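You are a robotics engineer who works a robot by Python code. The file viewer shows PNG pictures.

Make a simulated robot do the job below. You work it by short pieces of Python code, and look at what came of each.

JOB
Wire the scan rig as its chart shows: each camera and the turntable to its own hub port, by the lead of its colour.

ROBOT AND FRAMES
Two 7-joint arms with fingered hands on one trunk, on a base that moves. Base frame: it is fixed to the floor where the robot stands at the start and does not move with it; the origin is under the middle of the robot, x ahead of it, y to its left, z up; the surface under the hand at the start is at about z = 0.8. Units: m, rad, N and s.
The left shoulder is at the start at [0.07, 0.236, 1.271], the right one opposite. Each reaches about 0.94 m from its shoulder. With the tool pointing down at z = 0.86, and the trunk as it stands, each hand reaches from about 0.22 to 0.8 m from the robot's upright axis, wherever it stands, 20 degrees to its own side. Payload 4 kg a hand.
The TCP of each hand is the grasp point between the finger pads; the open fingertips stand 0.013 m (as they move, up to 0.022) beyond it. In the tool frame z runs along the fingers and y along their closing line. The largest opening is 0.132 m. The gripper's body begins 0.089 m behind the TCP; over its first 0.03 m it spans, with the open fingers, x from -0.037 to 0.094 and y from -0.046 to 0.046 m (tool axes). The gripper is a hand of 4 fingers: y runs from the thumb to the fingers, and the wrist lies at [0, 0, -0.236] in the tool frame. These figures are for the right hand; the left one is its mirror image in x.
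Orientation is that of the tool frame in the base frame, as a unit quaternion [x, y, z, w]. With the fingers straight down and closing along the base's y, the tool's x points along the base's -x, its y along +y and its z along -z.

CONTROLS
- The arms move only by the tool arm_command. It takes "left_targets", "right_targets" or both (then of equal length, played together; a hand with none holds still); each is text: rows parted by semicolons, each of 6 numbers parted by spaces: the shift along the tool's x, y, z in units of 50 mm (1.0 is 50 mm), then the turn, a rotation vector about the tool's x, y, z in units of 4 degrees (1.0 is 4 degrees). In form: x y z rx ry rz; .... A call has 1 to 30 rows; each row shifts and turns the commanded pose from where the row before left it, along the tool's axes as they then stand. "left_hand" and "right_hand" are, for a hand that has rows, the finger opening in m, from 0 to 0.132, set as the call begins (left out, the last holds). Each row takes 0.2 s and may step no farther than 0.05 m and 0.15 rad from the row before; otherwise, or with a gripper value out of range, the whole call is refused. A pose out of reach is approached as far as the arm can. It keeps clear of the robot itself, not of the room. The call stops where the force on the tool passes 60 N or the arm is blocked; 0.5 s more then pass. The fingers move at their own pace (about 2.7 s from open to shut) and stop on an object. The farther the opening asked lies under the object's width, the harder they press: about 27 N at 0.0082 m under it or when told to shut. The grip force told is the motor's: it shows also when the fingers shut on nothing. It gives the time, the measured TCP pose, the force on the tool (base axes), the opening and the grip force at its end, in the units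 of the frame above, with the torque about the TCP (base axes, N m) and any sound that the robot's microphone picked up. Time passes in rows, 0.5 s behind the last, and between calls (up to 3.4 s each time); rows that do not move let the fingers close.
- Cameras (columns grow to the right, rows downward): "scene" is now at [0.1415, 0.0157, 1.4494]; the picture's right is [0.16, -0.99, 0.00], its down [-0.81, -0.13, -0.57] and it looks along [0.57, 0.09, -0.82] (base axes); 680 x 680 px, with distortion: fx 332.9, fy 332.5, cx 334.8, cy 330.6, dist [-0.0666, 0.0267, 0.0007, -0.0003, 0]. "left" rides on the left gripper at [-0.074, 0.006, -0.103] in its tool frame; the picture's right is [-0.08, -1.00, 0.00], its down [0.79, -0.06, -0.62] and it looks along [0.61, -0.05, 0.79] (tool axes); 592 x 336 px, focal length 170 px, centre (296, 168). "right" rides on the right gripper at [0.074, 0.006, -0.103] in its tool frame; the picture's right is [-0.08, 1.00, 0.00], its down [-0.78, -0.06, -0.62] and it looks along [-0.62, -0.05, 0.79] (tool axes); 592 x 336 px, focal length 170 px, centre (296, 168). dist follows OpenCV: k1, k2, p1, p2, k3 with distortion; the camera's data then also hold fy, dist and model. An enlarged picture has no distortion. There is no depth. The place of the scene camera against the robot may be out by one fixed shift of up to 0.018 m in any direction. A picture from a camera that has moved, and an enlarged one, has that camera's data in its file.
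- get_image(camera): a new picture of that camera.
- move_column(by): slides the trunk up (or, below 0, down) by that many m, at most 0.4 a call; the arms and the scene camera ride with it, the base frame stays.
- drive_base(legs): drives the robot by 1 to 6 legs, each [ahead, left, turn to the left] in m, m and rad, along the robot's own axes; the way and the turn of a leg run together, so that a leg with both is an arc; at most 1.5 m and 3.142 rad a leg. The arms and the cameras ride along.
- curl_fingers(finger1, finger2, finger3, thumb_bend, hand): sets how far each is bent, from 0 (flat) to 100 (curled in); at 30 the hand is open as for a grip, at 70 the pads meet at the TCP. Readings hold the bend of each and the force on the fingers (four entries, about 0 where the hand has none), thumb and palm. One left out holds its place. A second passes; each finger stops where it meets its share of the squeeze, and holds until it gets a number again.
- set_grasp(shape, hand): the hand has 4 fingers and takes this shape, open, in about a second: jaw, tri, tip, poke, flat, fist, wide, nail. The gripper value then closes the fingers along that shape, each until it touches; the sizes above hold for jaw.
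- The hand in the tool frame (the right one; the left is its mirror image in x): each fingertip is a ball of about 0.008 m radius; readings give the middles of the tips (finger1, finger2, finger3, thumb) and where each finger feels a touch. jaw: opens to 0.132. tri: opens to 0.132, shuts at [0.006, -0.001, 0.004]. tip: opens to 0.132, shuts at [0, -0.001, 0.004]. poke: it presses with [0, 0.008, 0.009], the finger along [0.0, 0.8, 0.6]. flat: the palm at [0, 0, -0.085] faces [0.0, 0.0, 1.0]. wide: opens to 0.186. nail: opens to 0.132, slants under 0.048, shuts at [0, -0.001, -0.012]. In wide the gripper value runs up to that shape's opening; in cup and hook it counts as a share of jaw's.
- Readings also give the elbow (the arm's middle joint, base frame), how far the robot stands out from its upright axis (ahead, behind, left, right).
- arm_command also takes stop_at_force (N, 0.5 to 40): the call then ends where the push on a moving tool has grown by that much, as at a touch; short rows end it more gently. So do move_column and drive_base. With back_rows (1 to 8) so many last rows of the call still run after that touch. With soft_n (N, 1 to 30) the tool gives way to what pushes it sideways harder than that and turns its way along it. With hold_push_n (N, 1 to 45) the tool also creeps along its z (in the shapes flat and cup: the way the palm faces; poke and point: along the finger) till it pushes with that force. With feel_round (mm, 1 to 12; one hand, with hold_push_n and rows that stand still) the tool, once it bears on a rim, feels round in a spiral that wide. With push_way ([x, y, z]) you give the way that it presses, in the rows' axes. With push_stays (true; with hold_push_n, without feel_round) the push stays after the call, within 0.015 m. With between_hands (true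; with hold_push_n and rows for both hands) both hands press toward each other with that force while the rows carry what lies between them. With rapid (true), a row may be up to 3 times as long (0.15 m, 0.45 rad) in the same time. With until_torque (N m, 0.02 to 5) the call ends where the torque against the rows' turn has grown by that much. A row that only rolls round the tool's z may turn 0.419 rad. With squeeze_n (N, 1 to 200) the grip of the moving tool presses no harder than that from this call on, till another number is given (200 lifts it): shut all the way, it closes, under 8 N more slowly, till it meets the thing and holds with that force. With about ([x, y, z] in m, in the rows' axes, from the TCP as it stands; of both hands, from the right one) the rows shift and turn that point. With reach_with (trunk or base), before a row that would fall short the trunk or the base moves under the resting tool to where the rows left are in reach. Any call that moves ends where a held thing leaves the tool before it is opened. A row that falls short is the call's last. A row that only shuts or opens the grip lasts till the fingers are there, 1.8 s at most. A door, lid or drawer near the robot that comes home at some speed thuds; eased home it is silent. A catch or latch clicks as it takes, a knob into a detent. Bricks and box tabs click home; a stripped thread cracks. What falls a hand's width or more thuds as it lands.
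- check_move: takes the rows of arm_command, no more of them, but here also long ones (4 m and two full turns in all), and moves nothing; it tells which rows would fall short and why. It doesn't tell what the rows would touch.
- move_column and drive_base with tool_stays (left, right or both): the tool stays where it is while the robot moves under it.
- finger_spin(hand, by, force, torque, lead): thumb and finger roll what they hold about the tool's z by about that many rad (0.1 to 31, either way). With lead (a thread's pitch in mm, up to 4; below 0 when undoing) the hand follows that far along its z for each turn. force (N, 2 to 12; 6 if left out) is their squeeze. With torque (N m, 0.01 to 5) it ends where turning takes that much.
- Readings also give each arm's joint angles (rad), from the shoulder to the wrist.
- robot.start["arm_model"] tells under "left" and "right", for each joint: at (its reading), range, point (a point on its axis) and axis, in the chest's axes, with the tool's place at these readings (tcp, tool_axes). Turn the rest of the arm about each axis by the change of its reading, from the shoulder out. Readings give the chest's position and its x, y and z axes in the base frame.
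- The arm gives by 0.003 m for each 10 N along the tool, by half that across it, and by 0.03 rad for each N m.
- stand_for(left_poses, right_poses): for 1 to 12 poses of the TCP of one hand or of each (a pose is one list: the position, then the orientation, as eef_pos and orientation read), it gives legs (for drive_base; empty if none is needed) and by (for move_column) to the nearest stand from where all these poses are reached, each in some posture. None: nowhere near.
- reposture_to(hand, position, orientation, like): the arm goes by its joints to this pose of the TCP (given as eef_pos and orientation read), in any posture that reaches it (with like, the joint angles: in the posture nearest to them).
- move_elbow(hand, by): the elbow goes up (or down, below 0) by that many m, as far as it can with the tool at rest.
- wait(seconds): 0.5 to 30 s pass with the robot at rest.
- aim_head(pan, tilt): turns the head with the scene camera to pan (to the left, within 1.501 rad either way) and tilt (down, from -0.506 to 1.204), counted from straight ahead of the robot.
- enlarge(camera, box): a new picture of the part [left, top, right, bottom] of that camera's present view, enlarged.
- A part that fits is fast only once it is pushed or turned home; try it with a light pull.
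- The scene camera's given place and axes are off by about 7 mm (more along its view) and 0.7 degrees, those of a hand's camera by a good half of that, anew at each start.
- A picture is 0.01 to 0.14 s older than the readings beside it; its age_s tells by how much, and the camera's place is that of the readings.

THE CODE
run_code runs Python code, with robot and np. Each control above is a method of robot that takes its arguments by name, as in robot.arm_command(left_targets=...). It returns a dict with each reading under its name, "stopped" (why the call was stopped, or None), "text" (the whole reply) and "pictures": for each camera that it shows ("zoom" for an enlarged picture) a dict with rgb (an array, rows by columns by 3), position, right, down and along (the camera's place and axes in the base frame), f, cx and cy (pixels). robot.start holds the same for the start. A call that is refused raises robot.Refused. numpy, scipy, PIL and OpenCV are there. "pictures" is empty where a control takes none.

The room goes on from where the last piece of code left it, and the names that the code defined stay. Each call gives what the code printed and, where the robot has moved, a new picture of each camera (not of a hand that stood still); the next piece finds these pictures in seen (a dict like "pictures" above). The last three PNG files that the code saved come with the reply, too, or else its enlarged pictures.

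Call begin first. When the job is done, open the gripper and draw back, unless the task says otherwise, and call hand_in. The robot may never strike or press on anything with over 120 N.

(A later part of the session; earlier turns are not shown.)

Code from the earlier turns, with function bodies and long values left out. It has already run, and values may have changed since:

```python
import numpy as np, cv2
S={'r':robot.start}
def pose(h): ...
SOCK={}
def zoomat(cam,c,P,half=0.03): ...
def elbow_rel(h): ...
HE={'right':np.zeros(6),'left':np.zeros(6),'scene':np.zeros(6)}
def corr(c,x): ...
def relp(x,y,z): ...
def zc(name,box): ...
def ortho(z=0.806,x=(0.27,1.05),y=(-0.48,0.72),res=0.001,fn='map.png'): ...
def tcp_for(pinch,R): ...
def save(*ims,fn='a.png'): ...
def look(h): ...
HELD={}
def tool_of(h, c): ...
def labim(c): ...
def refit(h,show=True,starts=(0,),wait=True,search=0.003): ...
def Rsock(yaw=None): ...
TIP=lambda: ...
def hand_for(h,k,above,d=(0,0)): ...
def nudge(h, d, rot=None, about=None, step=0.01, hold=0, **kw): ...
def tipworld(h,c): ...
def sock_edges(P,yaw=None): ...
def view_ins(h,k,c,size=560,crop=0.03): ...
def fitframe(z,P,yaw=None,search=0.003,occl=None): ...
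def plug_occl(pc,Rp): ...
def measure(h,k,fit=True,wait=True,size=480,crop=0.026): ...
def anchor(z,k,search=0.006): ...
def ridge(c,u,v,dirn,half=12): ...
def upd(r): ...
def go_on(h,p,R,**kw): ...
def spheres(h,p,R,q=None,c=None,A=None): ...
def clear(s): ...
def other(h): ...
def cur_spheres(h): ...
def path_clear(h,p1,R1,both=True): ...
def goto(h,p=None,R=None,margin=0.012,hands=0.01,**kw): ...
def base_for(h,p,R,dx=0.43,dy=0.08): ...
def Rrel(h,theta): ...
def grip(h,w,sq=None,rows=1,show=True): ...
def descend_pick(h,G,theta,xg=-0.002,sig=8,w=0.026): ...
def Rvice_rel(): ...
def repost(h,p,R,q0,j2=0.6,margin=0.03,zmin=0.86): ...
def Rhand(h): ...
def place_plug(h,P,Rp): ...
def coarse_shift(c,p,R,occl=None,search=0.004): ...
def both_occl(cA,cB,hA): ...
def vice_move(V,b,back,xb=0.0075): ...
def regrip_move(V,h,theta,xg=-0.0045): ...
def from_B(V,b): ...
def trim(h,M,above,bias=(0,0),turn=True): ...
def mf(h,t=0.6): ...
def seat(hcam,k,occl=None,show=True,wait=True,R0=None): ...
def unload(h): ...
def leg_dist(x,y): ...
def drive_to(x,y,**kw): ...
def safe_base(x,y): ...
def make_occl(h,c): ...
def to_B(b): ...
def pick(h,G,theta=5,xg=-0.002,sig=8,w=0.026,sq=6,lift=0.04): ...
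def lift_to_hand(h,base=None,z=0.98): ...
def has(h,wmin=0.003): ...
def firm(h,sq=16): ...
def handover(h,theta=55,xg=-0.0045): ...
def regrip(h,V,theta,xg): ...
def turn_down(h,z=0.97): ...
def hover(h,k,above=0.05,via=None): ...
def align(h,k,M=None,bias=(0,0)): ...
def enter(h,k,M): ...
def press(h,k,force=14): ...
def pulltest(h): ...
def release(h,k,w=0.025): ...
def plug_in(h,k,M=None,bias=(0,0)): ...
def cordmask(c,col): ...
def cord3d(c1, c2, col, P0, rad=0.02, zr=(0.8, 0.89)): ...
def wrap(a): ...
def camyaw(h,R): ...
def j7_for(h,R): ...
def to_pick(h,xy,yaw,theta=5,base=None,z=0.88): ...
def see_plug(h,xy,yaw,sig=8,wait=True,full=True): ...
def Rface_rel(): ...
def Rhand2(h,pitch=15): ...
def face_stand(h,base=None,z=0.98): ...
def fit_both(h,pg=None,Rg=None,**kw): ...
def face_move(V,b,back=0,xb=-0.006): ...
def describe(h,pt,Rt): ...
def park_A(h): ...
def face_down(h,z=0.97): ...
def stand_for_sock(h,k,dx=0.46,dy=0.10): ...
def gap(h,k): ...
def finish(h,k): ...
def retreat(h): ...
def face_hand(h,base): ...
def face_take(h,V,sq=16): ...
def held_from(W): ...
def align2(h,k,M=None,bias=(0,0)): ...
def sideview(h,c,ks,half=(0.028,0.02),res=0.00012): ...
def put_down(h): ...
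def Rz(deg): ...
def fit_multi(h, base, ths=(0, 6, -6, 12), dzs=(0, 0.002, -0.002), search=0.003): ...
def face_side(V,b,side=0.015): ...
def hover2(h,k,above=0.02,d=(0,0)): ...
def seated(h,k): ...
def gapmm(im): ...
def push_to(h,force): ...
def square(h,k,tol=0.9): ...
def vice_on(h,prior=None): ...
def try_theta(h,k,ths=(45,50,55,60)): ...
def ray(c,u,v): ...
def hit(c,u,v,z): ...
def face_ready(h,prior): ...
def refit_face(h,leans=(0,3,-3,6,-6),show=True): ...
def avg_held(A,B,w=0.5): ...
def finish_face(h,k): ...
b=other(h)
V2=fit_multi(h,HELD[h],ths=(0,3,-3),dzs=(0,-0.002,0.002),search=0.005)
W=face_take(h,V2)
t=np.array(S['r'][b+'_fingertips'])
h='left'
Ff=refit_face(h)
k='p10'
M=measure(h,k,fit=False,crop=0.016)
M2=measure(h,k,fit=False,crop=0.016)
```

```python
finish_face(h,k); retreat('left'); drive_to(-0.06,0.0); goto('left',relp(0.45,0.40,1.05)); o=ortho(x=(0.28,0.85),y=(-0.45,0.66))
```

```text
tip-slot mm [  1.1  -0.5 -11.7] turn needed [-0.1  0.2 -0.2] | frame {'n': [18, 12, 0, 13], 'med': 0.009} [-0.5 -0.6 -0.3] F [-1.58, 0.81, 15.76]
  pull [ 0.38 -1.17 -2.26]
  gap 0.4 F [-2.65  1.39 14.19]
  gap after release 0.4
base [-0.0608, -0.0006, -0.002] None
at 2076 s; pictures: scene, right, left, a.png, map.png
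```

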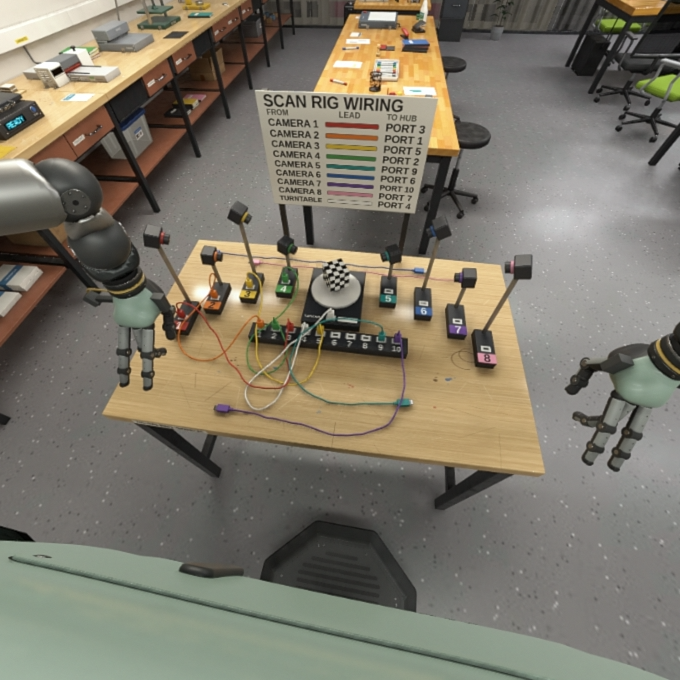

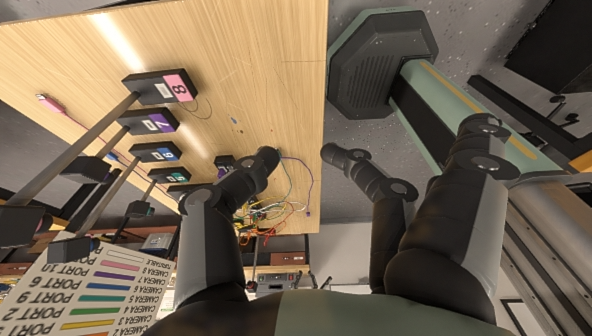

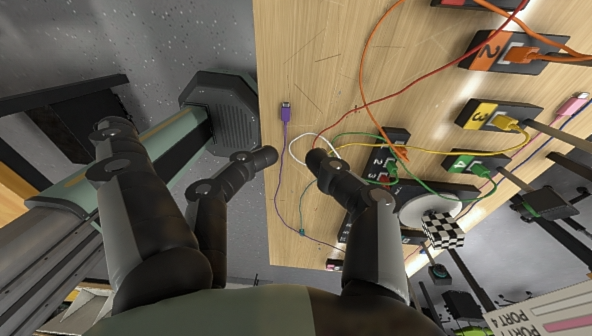

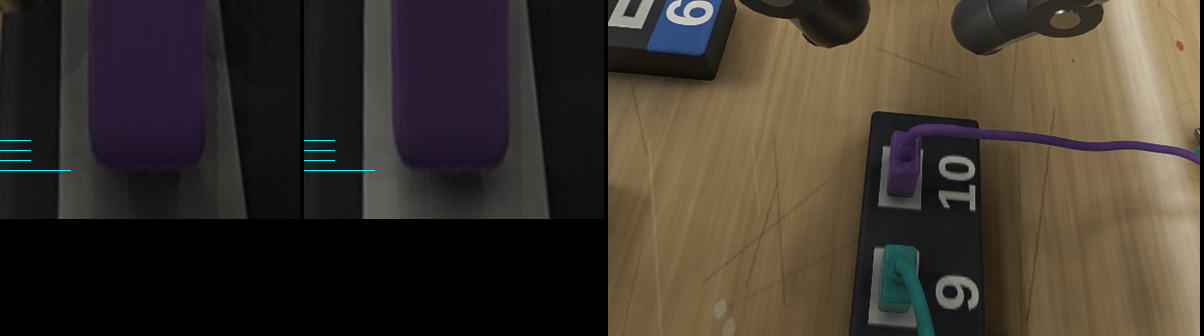

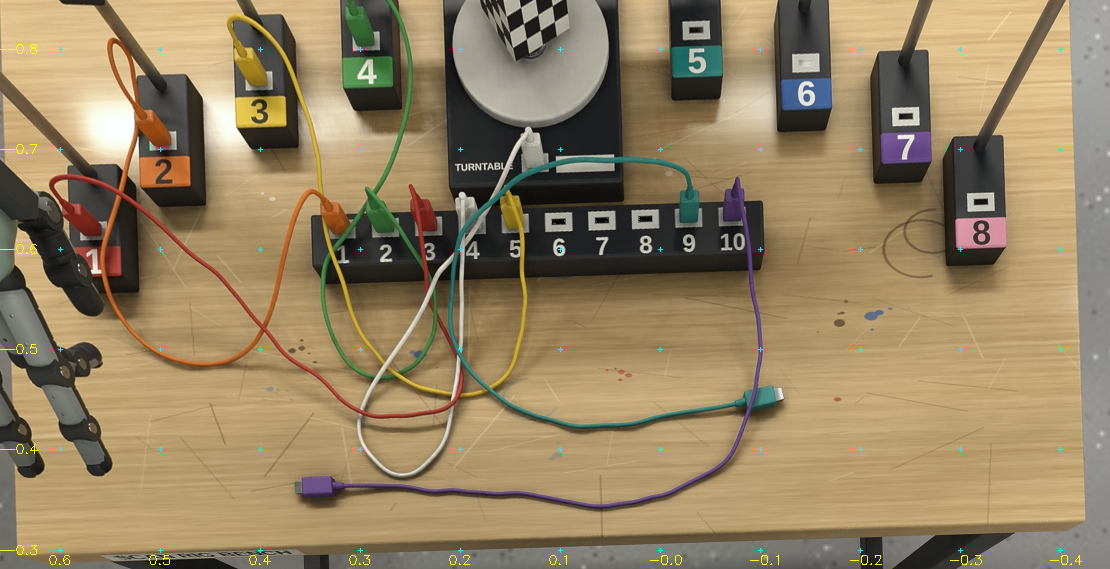

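```python
to_B('left'); h='right'; to_pick(h,(0.363,0.343),np.radians(89)); G=see_plug(h,(0.363,0.341),np.radians(89),full=False); F=pick(h,G,xg=-0.003); HP=held_from(F)
```

```text
base [-0.1275, 0.4593, 0.009] None
  q [ 1.32  0.48 -1.95  1.56 -0.99 -0.18  2.65] elbow [ 0.3736  0.3728 -0.0911]
  plug [0.3621 0.3399 0.8052] yaw 92.7 fit 85/103 0.037
  plug [0.364  0.3398 0.8052] yaw 92.6 fit 80/102 0.032
  touch True [-0.2  -0.52 -0.15] None
  plug [0.3626 0.3402 0.8052] yaw 92.6 fit 77/99 0.067
  in tool [ 0.0015 -0.0001  0.0103] theta 4.9 skew 0.1 roll 0.1 tips (mm) [[-2.3, -20.7, 4.9], [-2.7, 20.9, 7.0]]
  grip right t 2099.1 w 0.0164 g 6.3 tips [0.0001, 0.014, 0.0054] [-0.0004, -0.0167, 0.0038] ff [0.0, 4.8, 0.1, 0.1, 4.7, 0.0] F [0.9, 0.0, 0.2]
  fit 60/75 0.045  in tool [ 0.0011 -0.0004  0.0104] theta 2.5 skew 0.3 roll 0.6 tips (mm) [[-1.2, -14.4, 5.1], [-1.9, 16.3, 6.4]]
at 2102 s; pictures: scene, right, left, a.png
```

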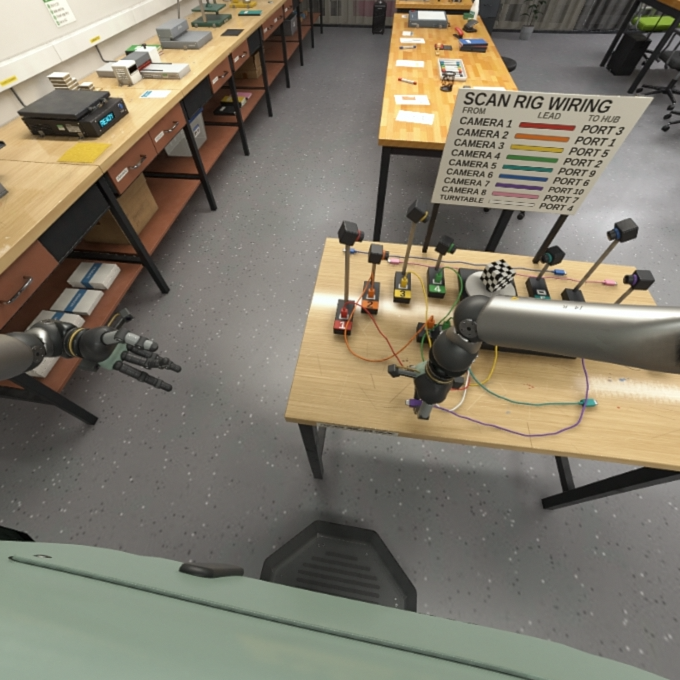

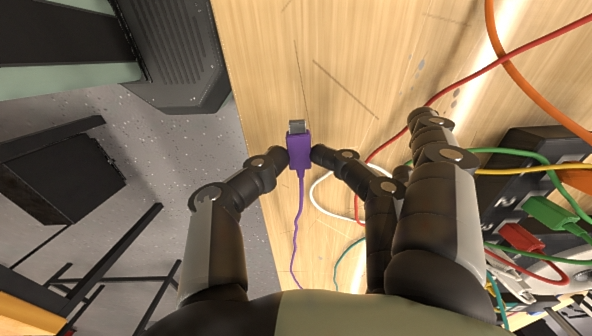

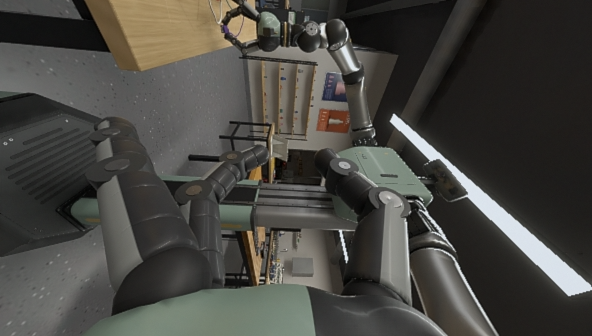

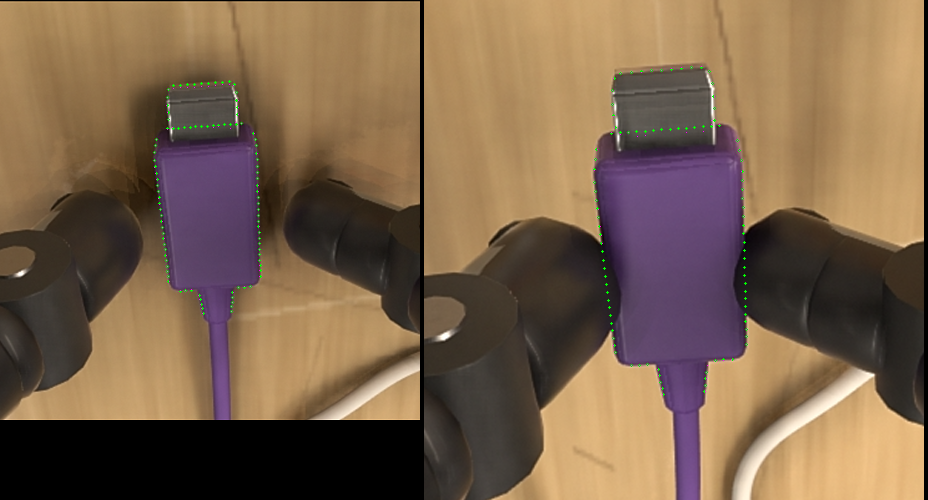

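```python
goto(h,*place_plug(h,[0.355,0.31,0.92],Rz(90)),step=0.012); drive_to(-0.12,0.36); goto(h,*place_plug(h,[0.36,0.21,0.98],Rz(90)),step=0.015); drive_to(-0.12,0.21,tool_stays='right'); goto(h,*place_plug(h,relp(0.48,0,0.98),Rz(90)),step=0.015)
V=handover(h,theta=45); try_theta(h,'c7',(45,))
```

```text
base [-0.1186, 0.3611, 0.004] None
base [-0.1197, 0.2097, 0.001] None
    106 0 0 [62, 53] [ 0.4 -2.  -0.5]  in tool [ 0.0017 -0.0005  0.0103] theta 1.4 skew 0.5 roll 1.3 tips (mm) [[-1.6, -14.4, 5.2], [-2.3, 16.3, 6.1]]
    106 0 -0.002 [62, 53] [ 0.4 -2.  -0.5]  in tool [ 0.0017 -0.0005  0.0103] theta 1.4 skew 0.5 roll 1.3 tips (mm) [[-1.6, -14.4, 5.2], [-2.4, 16.3, 6.1]]
    94 -7 -0.002 [71, 54] [ 0.6 -2.2 -0.5]  in tool [ 0.001  -0.0005  0.0103] theta 1.3 skew 0.5 roll 1.2 tips (mm) [[-0.9, -14.4, 5.2], [-1.7, 16.3, 6.1]]
    92 -7 0 [70, 54] [ 0.6 -2.2 -0.5]  in tool [ 0.001  -0.0005  0.0103] theta 1.3 skew 0.5 roll 1.2 tips (mm) [[-0.9, -14.4, 5.2], [-1.7, 16.3, 6.1]]
  shift [-0.5 -2.6 -6.3]
  fit 79/83 0.022  in tool [ 0.0036 -0.0002  0.0068] theta 44.7 skew 0.6 roll 0.7 tips (mm) [[-4.0, -14.1, -0.6], [-5.3, 17.3, 0.5]]
  two views 136 [82, 58] 0.037 offset [-0.9  0.1  0.2]  in tool [ 0.0036 -0.0001  0.0068] theta 44.6 skew 0.6 roll 0.2 tips (mm) [[-4.0, -14.1, -0.8], [-5.3, 17.3, 0.7]]
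  two views 128 [79, 57] 0.036 offset [-1.   0.   0.2]  in tool [ 0.0036 -0.      0.0067] theta 44.5 skew -0.2 roll 0.9 tips (mm) [[-4.1, -13.9, -0.7], [-5.2, 15.6, -0.6]]
  idle [2.0, 67.0, 5.0, 65.0] [0.0, 13.5, 0.0, 0.1, 13.6, 0.0]
45 [(0.003, 'post8', 6), (0.002, 'post8', 6), (0.003, 'post8', 6)]
     [[0.685, -0.138, 0.84, 0.011], [0.717, -0.137, 0.873, 0.011], [0.685, -0.288, 0.877, 0.012], [0.582, -0.236, 0.871, 0.022]] (np.float64(0.01), np.float64(-0.11))
at 2147 s; pictures: scene, right, left, b.png, a.png
```

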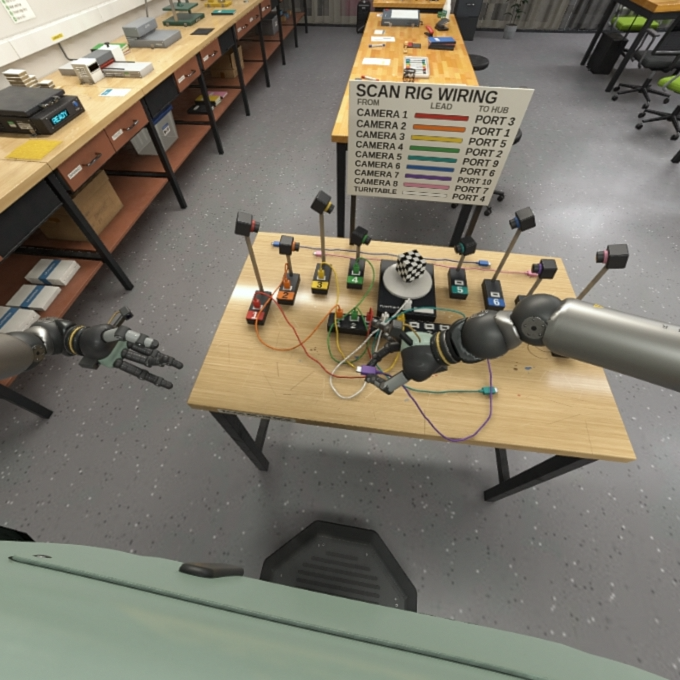

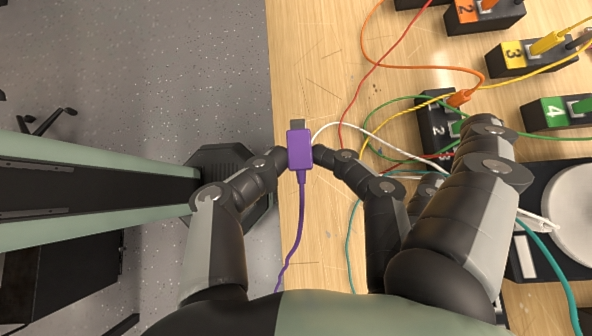

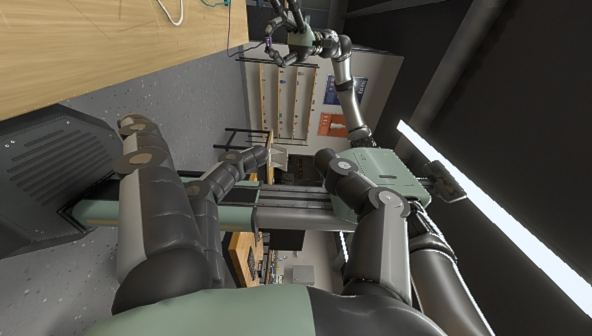

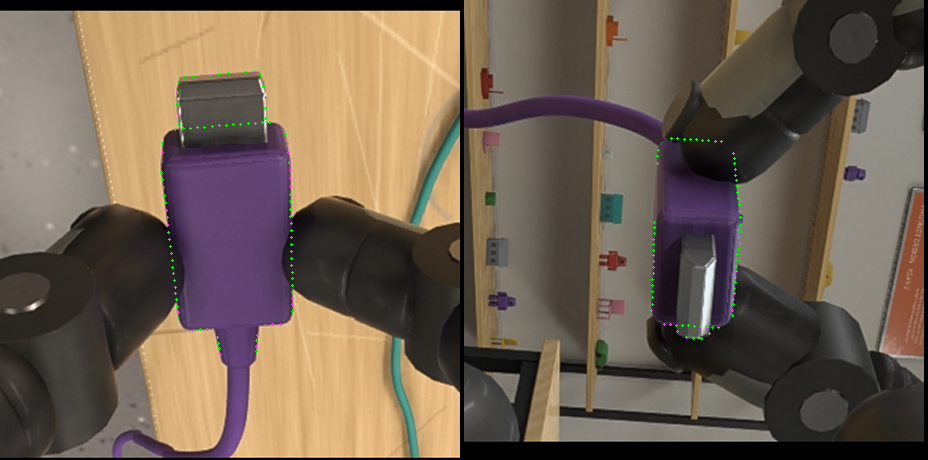

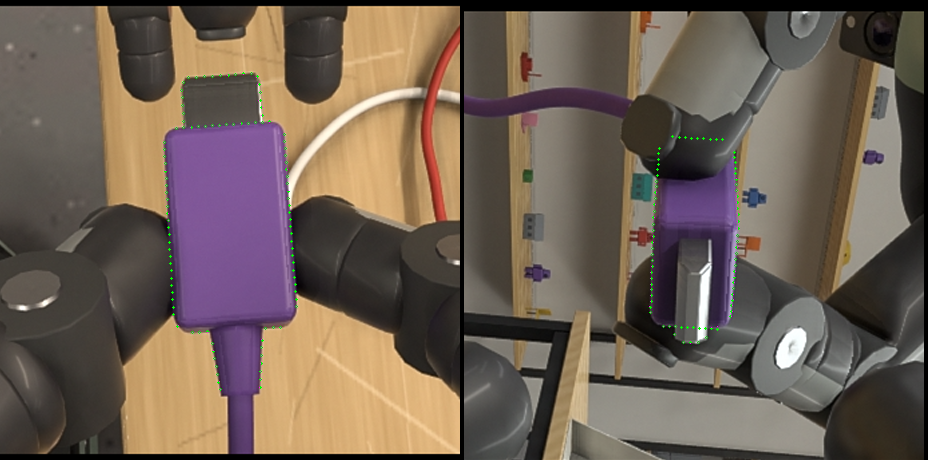

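```python
drive_to(-0.14,0.15); turn_down(h); drive_to(-0.15,-0.15); drive_to(-0.13,-0.42); print(mf(h,0.5),pose(h)[0])
a=zc('scene',[110,230,420,440])['rgb']; save(a)
```

```text
base [-0.1397, 0.1435, 0.001] None
base [-0.153, -0.146, -0.001] None
base [-0.1314, -0.4146, -0.002] None
[-0.24  0.51  0.14] [ 0.3971 -0.5245  0.9673]
at 2160 s; pictures: scene, right, left, a.png
```

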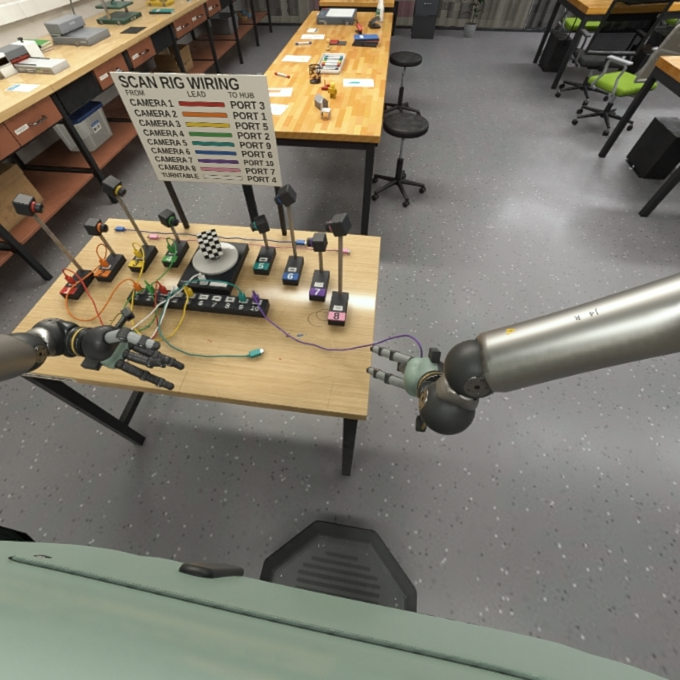

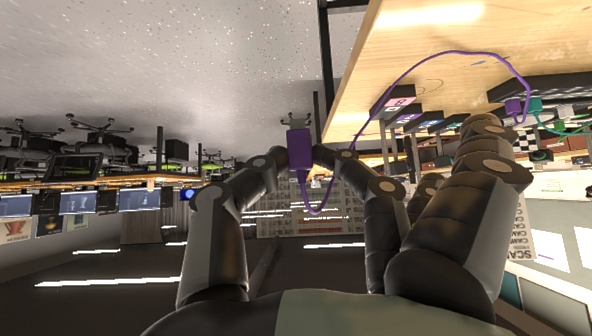

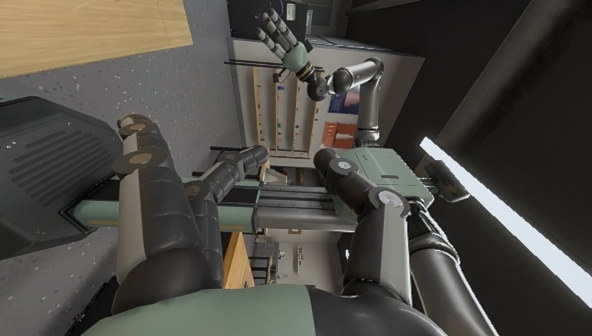

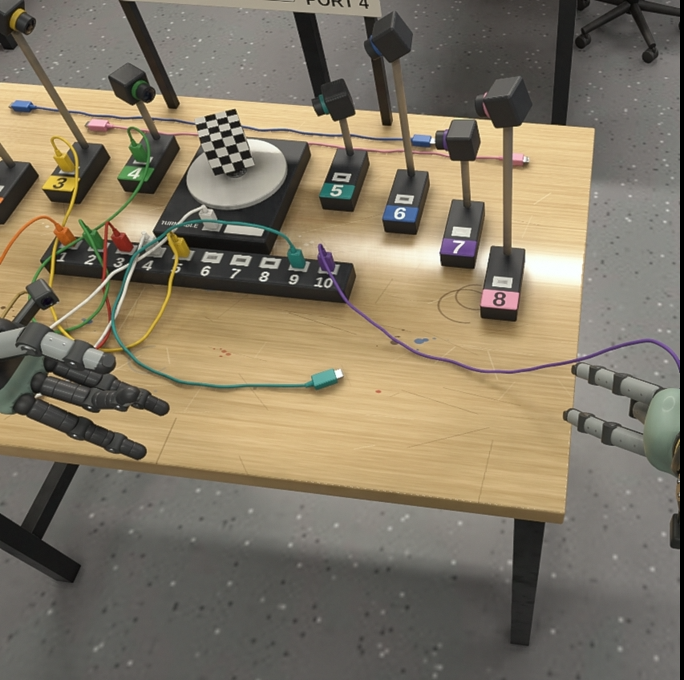

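```python
k='c7'; drive_to(-0.11,-0.10); goto(h,*place_plug(h,[0.46,-0.06,0.98],Rsock()),step=0.02); drive_to(0.0,-0.09)
goto(h,*hand_for(h,k,0.06,d=(-0.10,0.035)),step=0.015)
print(np.round(S['r'][h+'_joint angles'],2),elbow_rel(h),clear(cur_spheres(h)))
F=refit(h,show=False); p,R=hand_for(h,k,-0.005); print('knuckle outer',p+R.apply([0,-0.061,-0.039]),clear(spheres(h,p,R)))
goto(h,*hand_for(h,k,0.03,d=(-0.05,0.015)),step=0.012,margin=0.004); goto(h,*hand_for(h,k,0.012,d=(0,0.008)),step=0.008,margin=0.002)
M=measure(h,k); c=M['c']; zp=corr(zoomat(h,c,[0.685,-0.305,0.885],0.03),HE[h]); save(c['rgb'][::-1,::-1],zp['rgb'][::-1,::-1],fn='b.png'); save(M['im'])
```

```text
base [-0.1091, -0.1051, -0.006] None
base [0.0025, -0.0848, 0.008] None
[ 1.36  0.48 -2.23  1.7  -0.28 -0.95  0.79] [ 0.3738  0.3751 -0.0867] (np.float64(0.0916309669540436), 'post8', np.int64(1))
  fit 74/82 0.025  in tool [ 0.0038 -0.0001  0.0069] theta 42.1 skew -1.1 roll 1.6 tips (mm) [[-4.6, -13.9, -0.3], [-5.2, 15.6, -0.6]]
knuckle outer [ 0.6863 -0.3015  0.8807] (np.float64(0.0010379057059290726), 'post8', np.int64(6))
  fit 71/80 0.033  in tool [ 0.004  -0.0001  0.0063] theta 40.3 skew -1.1 roll 1.5 tips (mm) [[-4.4, -13.9, -0.8], [-5.0, 15.6, -0.9]]
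  tip-slot mm [-0.4  7.3 10.8] turn needed [ 0.3 -1.9  0.1] | frame {'n': [18, 9, 18, 18], 'med': 0.031} [-0.5  0.4 -0.2] F [-0.12, -0.11, -0.36]
at 2179 s; pictures: scene, right, left, b.png, a.png
```

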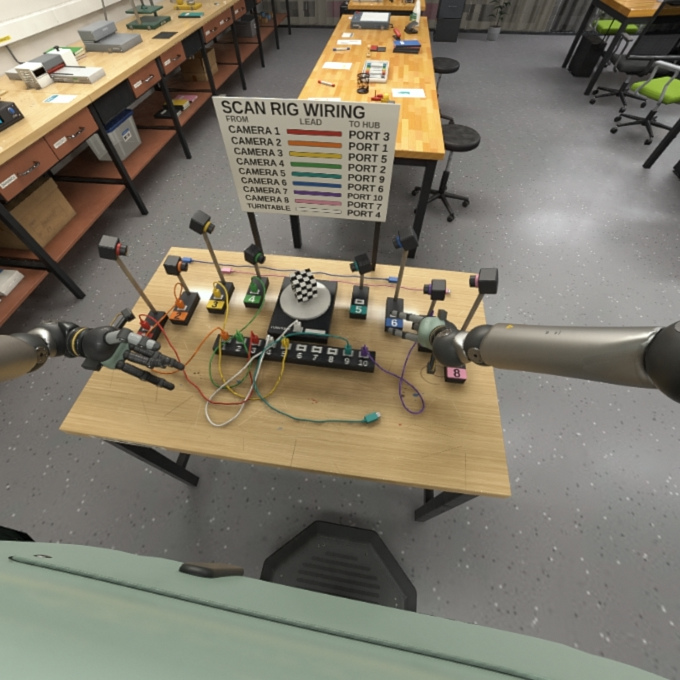

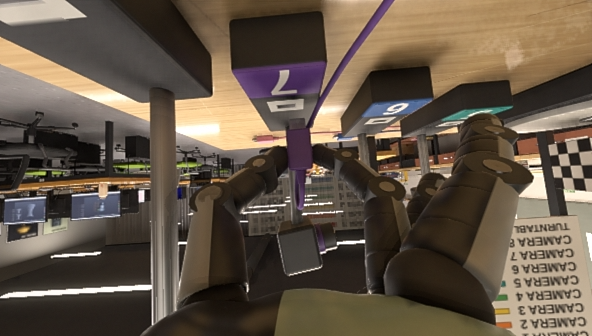

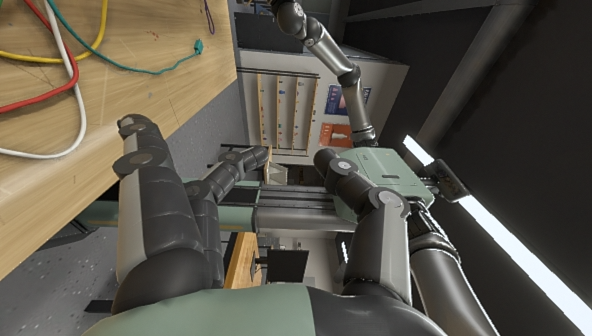

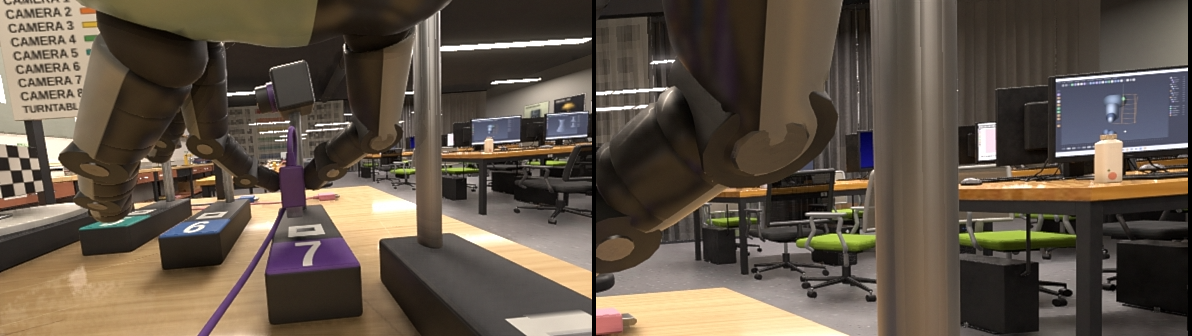

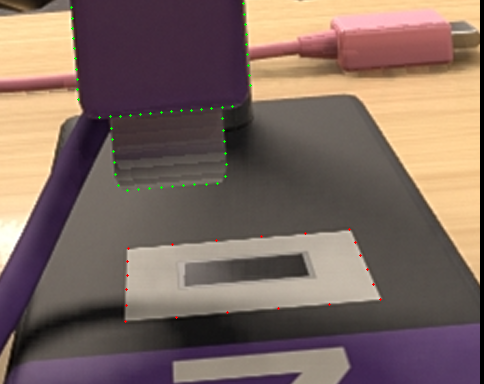

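```python
e=M['e']; nudge(h,[-e[0],-0.002,0.004-e[2]],rot=np.radians([-1.0,-0.5,-1.0]),about=M['T'],step=0.004); M=measure(h,k); e=M['e']
r=nudge(h,[-e[0],-e[1],0.0025-e[2]],step=0.001,stop_at_force=1.5); print(r['stopped'],r.get(h+'_touch'))
M=measure(h,k); c=M['c']; zp=corr(zoomat(h,c,[0.685,-0.305,0.885],0.03),HE[h]); save(zp['rgb'][::-1,::-1],M['im']); print(S['r'][h+'_finger forces'])
```

```text
fit 69/80 0.049  in tool [ 0.004  -0.0001  0.0064] theta 37.4 skew -1.2 roll 4.0 tips (mm) [[-4.6, -13.9, 0.1], [-5.1, 15.6, -1.3]]
  tip-slot mm [-0.5  5.3  3.9] turn needed [ 1.6 -4.2  3.5] | frame {'n': [18, 7, 18, 18], 'med': 0.011} [ 0.4 -0.6  1.5] F [-0.06, 0.0, 0.17]
None [None, [-0.0004, 0.0087, 0.0037], None, [0.0008, -0.0089, 0.0022]]
  fit 76/81 0.036  in tool [ 0.0038 -0.      0.0067] theta 41.4 skew -1.3 roll 2.6 tips (mm) [[-4.6, -13.9, -0.2], [-5.1, 15.7, -1.0]]
  tip-slot mm [ 1.7 -0.2  2.8] turn needed [ 1.3 -0.3  2.1] | frame {'n': [18, 5, 18, 18], 'med': 0.016} [1.3 1.1 0.8] F [-0.14, 0.1, 0.29]
[0.1, 13.6, 0.0, 0.0, 13.5, 0.0]
at 2182 s; pictures: scene, right, a.png
```

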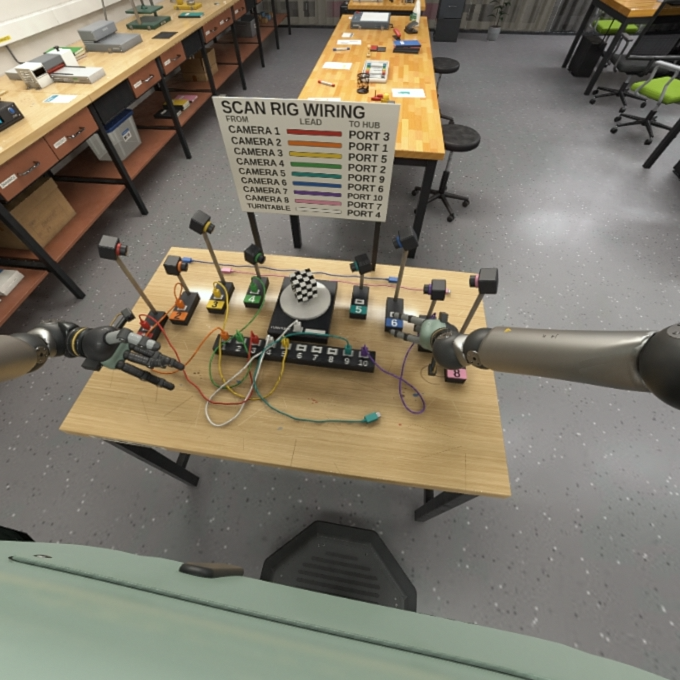

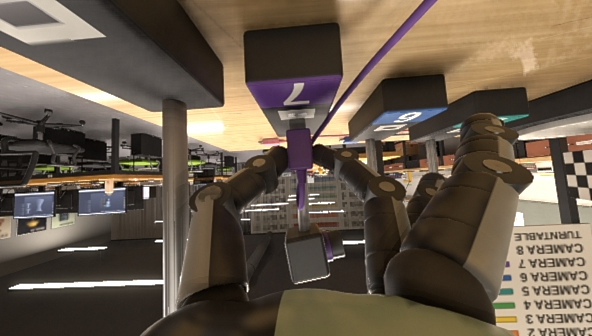

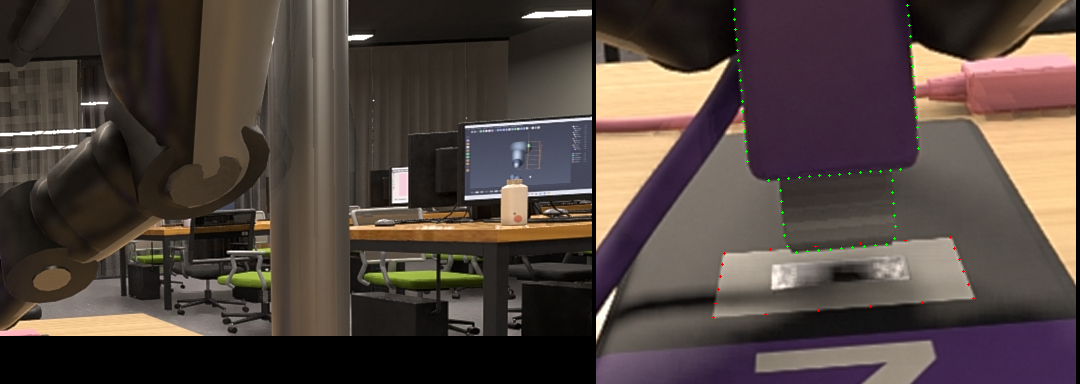

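```python
nudge(h,[-0.0021,0.0002,0],rot=np.radians([0,0,0.7]),about=M['T'],step=0.002); M=measure(h,k); r=nudge(h,[0,0,-0.010],step=0.001,stop_at_force=3); M2=measure(h,k,crop=0.016); save(M['im'],M2['im'])
```

```text
fit 74/81 0.031  in tool [ 0.0039 -0.      0.0066] theta 41.6 skew -1.3 roll 2.7 tips (mm) [[-4.6, -13.8, -0.3], [-5.1, 15.7, -1.1]]
  tip-slot mm [0.1 0.1 2.9] turn needed [ 1.4 -0.3  1.7] | frame {'n': [18, 4, 18, 18], 'med': 0.013} [0.3 0.9 0.9] F [-0.18, -0.45, -0.01]
  fit 63/80 0.078  in tool [ 0.0039 -0.0001  0.0068] theta 34.2 skew -1.0 roll 3.2 tips (mm) [[-4.7, -13.9, 0.5], [-5.3, 15.6, -0.4]]
  tip-slot mm [-2.9 -0.1 -1.9] turn needed [ 1.5 -7.6  2.1] | frame {'n': [18, 6, 18, 8], 'med': 0.014} [ 1.   1.2 -0.5] F [0.36, -0.08, 0.34]
at 2186 s; pictures: scene, right, a.png
```

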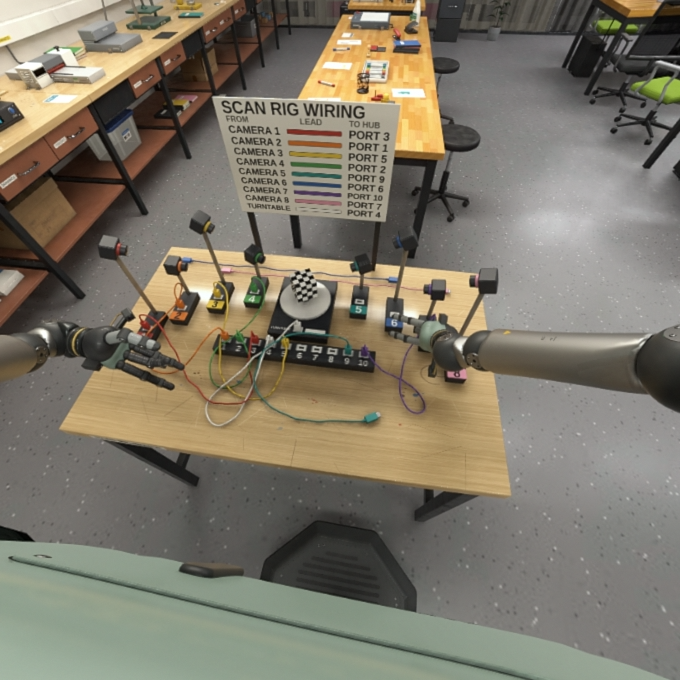

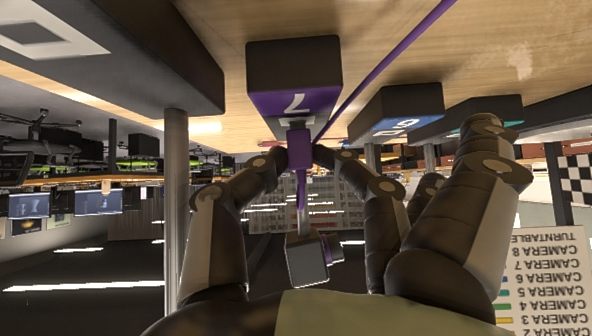

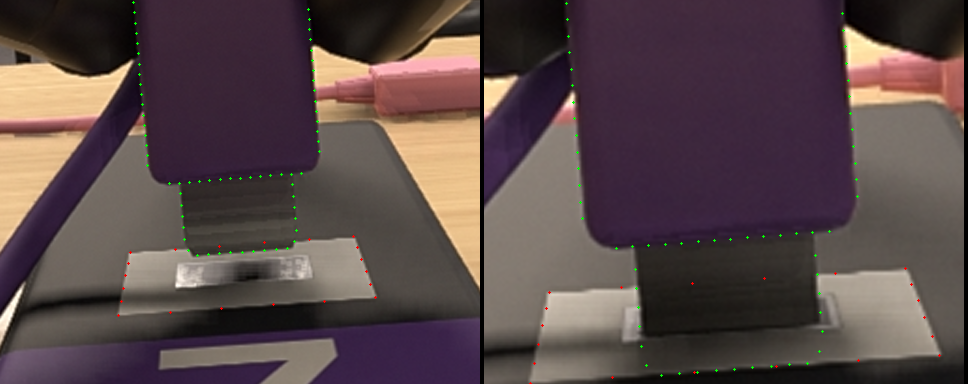

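```python
tp,tR=tool_of(h,M['c']); HELD[h]=(tR.inv().apply(M['pc']-tp),tR.inv()*M['Rp']); describe(h,*HELD[h])
M3,f,i1=press(h,k); ok=pulltest(h); M3,f,i1=press(h,k,12); print(ok); save(M3['im'],i1)
```

```text
in tool [ 0.0039 -0.      0.0066] theta 41.6 skew -1.3 roll 2.7 tips (mm) [[-4.6, -13.8, -0.3], [-5.1, 15.7, -1.1]]
  tip-slot mm [  1.1  -0.1 -10.1] turn needed [1.2 0.3 1.6] | frame {'n': [18, 2, 18, 4], 'med': 0.013} [-0.   1.5  0.2] F [-1.72, -0.51, 11.36]
  pull [ 0.09  0.87 -1.54]
  tip-slot mm [  1.4  -0.2 -10.3] turn needed [1.2 0.6 1.6] | frame {'n': [16, 2, 18, 4], 'med': 0.021} [0.8 0.2 0.5] F [-1.81, 0.29, 11.62]
True
at 2202 s; pictures: scene, right, a.png
```

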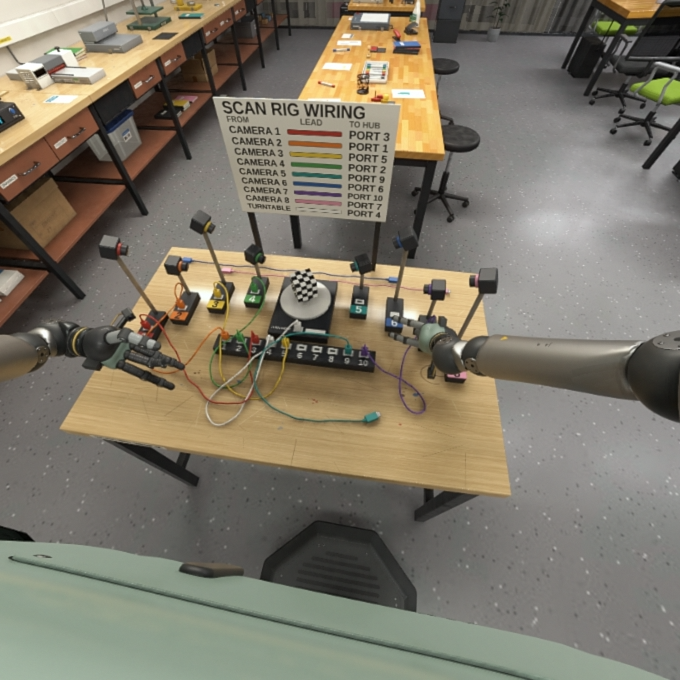

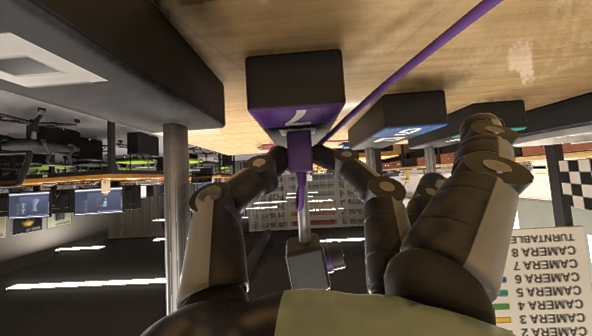

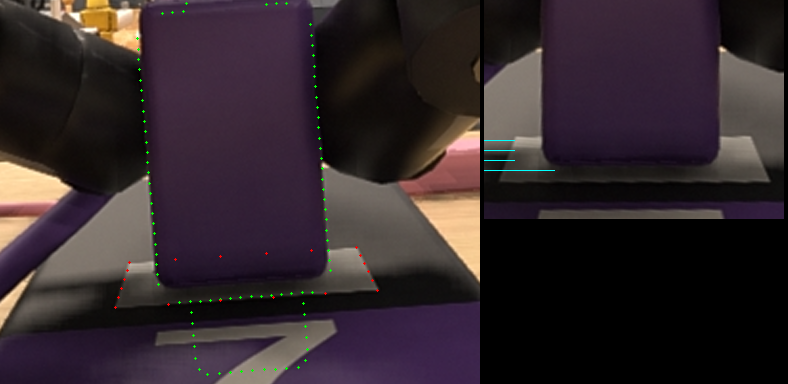

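```python
unload(h); r=grip(h,0.021,rows=3); nudge(h,[0,0.001,0],step=0.002)
p,R=pose(h); r=nudge(h,R.apply([0,0,-0.022])+[0,0,0.003],step=0.004,stop_at_force=2.5); print(r['stopped']); nudge(h,R.apply([0,0,-0.012])+[0,0.003,0.002],step=0.005); i1=gap(h,k)
nudge(h,R.apply([0,0,-0.05])+[0,0.01,0.02],step=0.015)
c=look(h); z=corr(zoomat(h,c,SOCK[k]+[0,0,0.015],0.07),HE[h]); save(i1,z['rgb'][::-1,::-1])
p,R=pose(h); goto(h,[0.55,-0.22,1.02],R); drive_to(-0.08,-0.06); to_B('right'); o=ortho(x=(0.28,0.85),y=(-0.45,0.66))
try_theta('left','c5',(42,45,48,52))
```

```text
grip right t 2205.3 w 0.0216 g 0.2 tips [0.0002, 0.0185, 0.0052] [0.0004, -0.0197, 0.0036] ff [0.0, 0.0, 0.0, 0.0, 0.0, 0.0] F [0.1, -0.3, 0.7]
None
base [-0.0774, -0.0617, -0.008] None
42 [(-0.003, 'post6', 11), (-0.003, 'post6', 11), (-0.003, 'post6', 11)]
     [[0.775, -0.137, 0.839, 0.011], [0.806, -0.136, 0.873, 0.011], [0.764, 0.013, 0.876, 0.012], [0.665, -0.045, 0.864, 0.022]] (np.float64(0.07), np.float64(-0.13))
45 [(-0.004, 'post6', 11), (-0.004, 'post6', 11), (-0.004, 'post6', 11)]
     [[0.775, -0.137, 0.84, 0.011], [0.807, -0.136, 0.873, 0.011], [0.766, 0.013, 0.877, 0.012], [0.666, -0.045, 0.871, 0.022]] (np.float64(0.08), np.float64(-0.12))
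48 [(-0.005, 'post6', 11), (-0.005, 'post6', 11), (-0.005, 'post6', 11)]
     [[0.774, -0.137, 0.842, 0.011], [0.809, -0.136, 0.873, 0.011], [0.767, 0.013, 0.879, 0.012], [0.668, -0.045, 0.878, 0.022]] (np.float64(0.08), np.float64(-0.12))
52 [(-0.007, 'post6', 11), (-0.007, 'post6', 11), (-0.007, 'post6', 11)]
     [[0.774, -0.137, 0.844, 0.011], [0.81, -0.136, 0.872, 0.011], [0.77, 0.013, 0.881, 0.012], [0.67, -0.045, 0.887, 0.022]] (np.float64(0.09), np.float64(-0.11))
at 2219 s; pictures: scene, right, left, a.png, map.png
```

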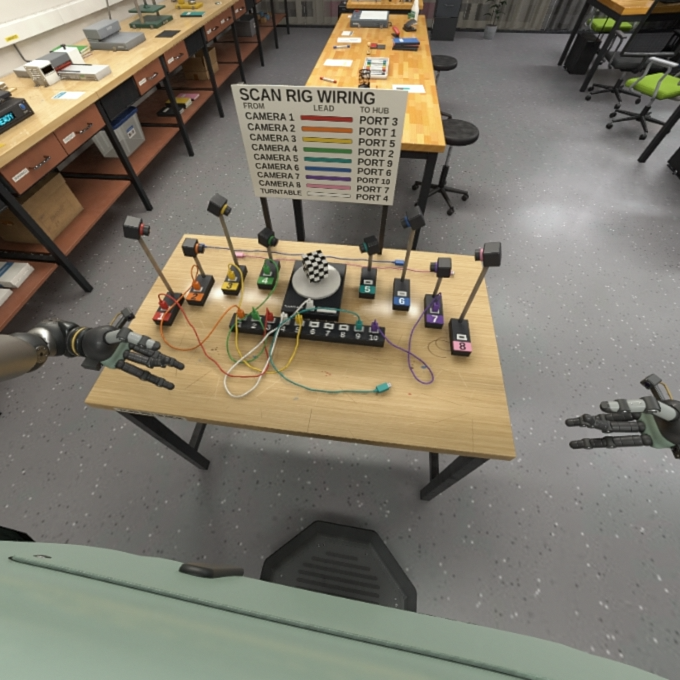

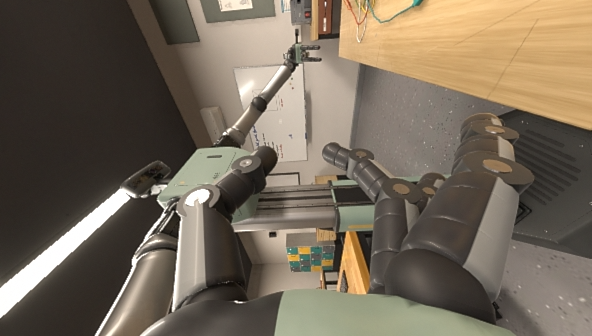

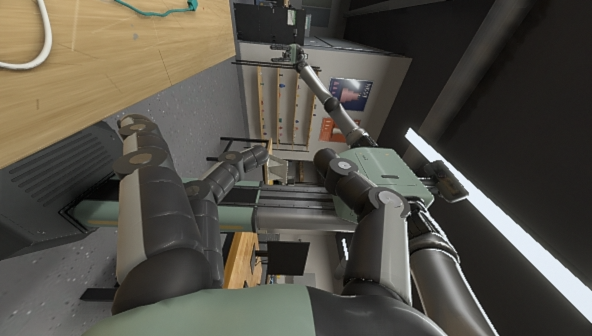

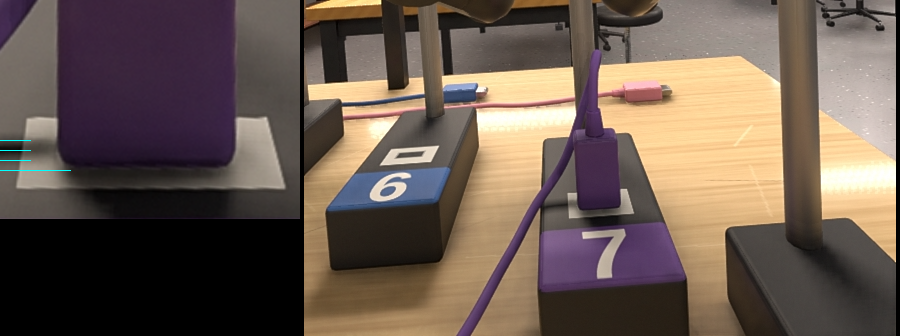

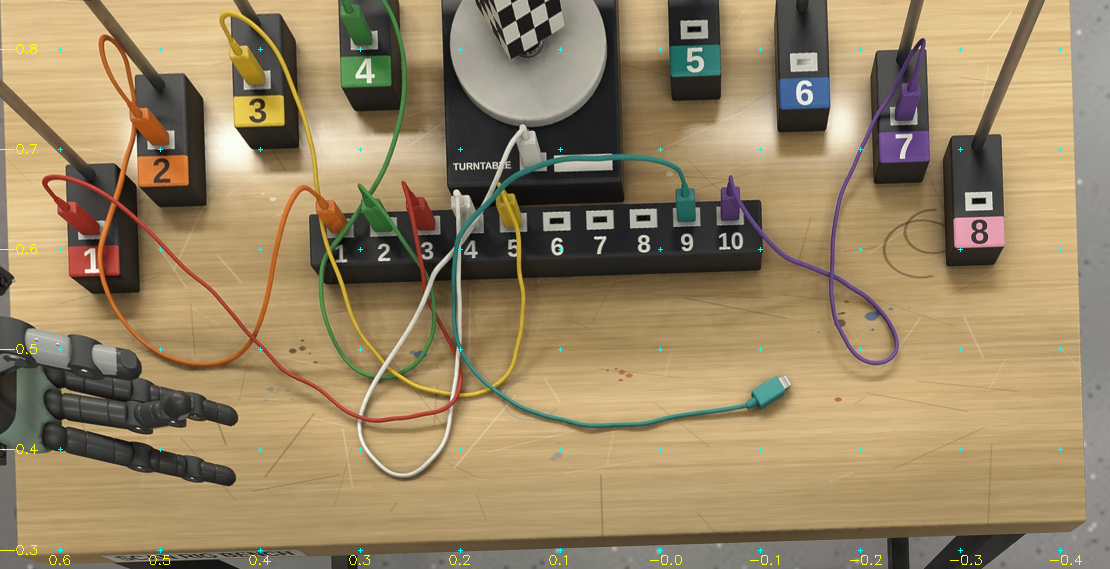

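```python
print(robot.start['arm_model']['left']['range'])
h='left'; R=Rz(-90)*Rrel(h,5); repost(h,relp(0.48,0.10,1.02),R,[1.3,0.5,-1.8,1.5,-1.1,-0.1,j7_for(h,R)],j2=0.5); grip(h,0.026,show=False)
drive_to(-0.04,-0.40); goto(h,tcp_for(np.array([0.457,-0.109,0.96]),R),R); print(np.round(S['r'][h+'_joint angles'],2))
R=Rz(-56)*Rrel(h,5); goto(h,tcp_for(np.array([0.457,-0.109,0.88]),R),R,step=0.02); print(np.round(S['r'][h+'_joint angles'],2),elbow_rel(h))
G=see_plug(h,(0.457,-0.108),np.radians(-56),full=False); save(G['im'])
```

```text
[[-1.15192, 2.96706], [-0.40143, 2.56563], [-2.56563, 2.56563], [0.03491, 2.51327], [-1.46608, 1.46608], [-2.00713, 2.00713], [-3.00197, 3.00197]]
base [-0.0386, -0.4027, 0.005] None
[ 1.47  0.91 -1.9   1.72 -1.11 -0.06  2.35]
[ 1.25  0.87 -1.85  1.59 -0.96 -0.19  2.83] [ 0.2965  0.4818 -0.0842]
  plug [ 0.4571 -0.1097  0.8052] yaw -58.4 fit 80/102 0.021
at 2234 s; pictures: scene, right, left, a.png
```

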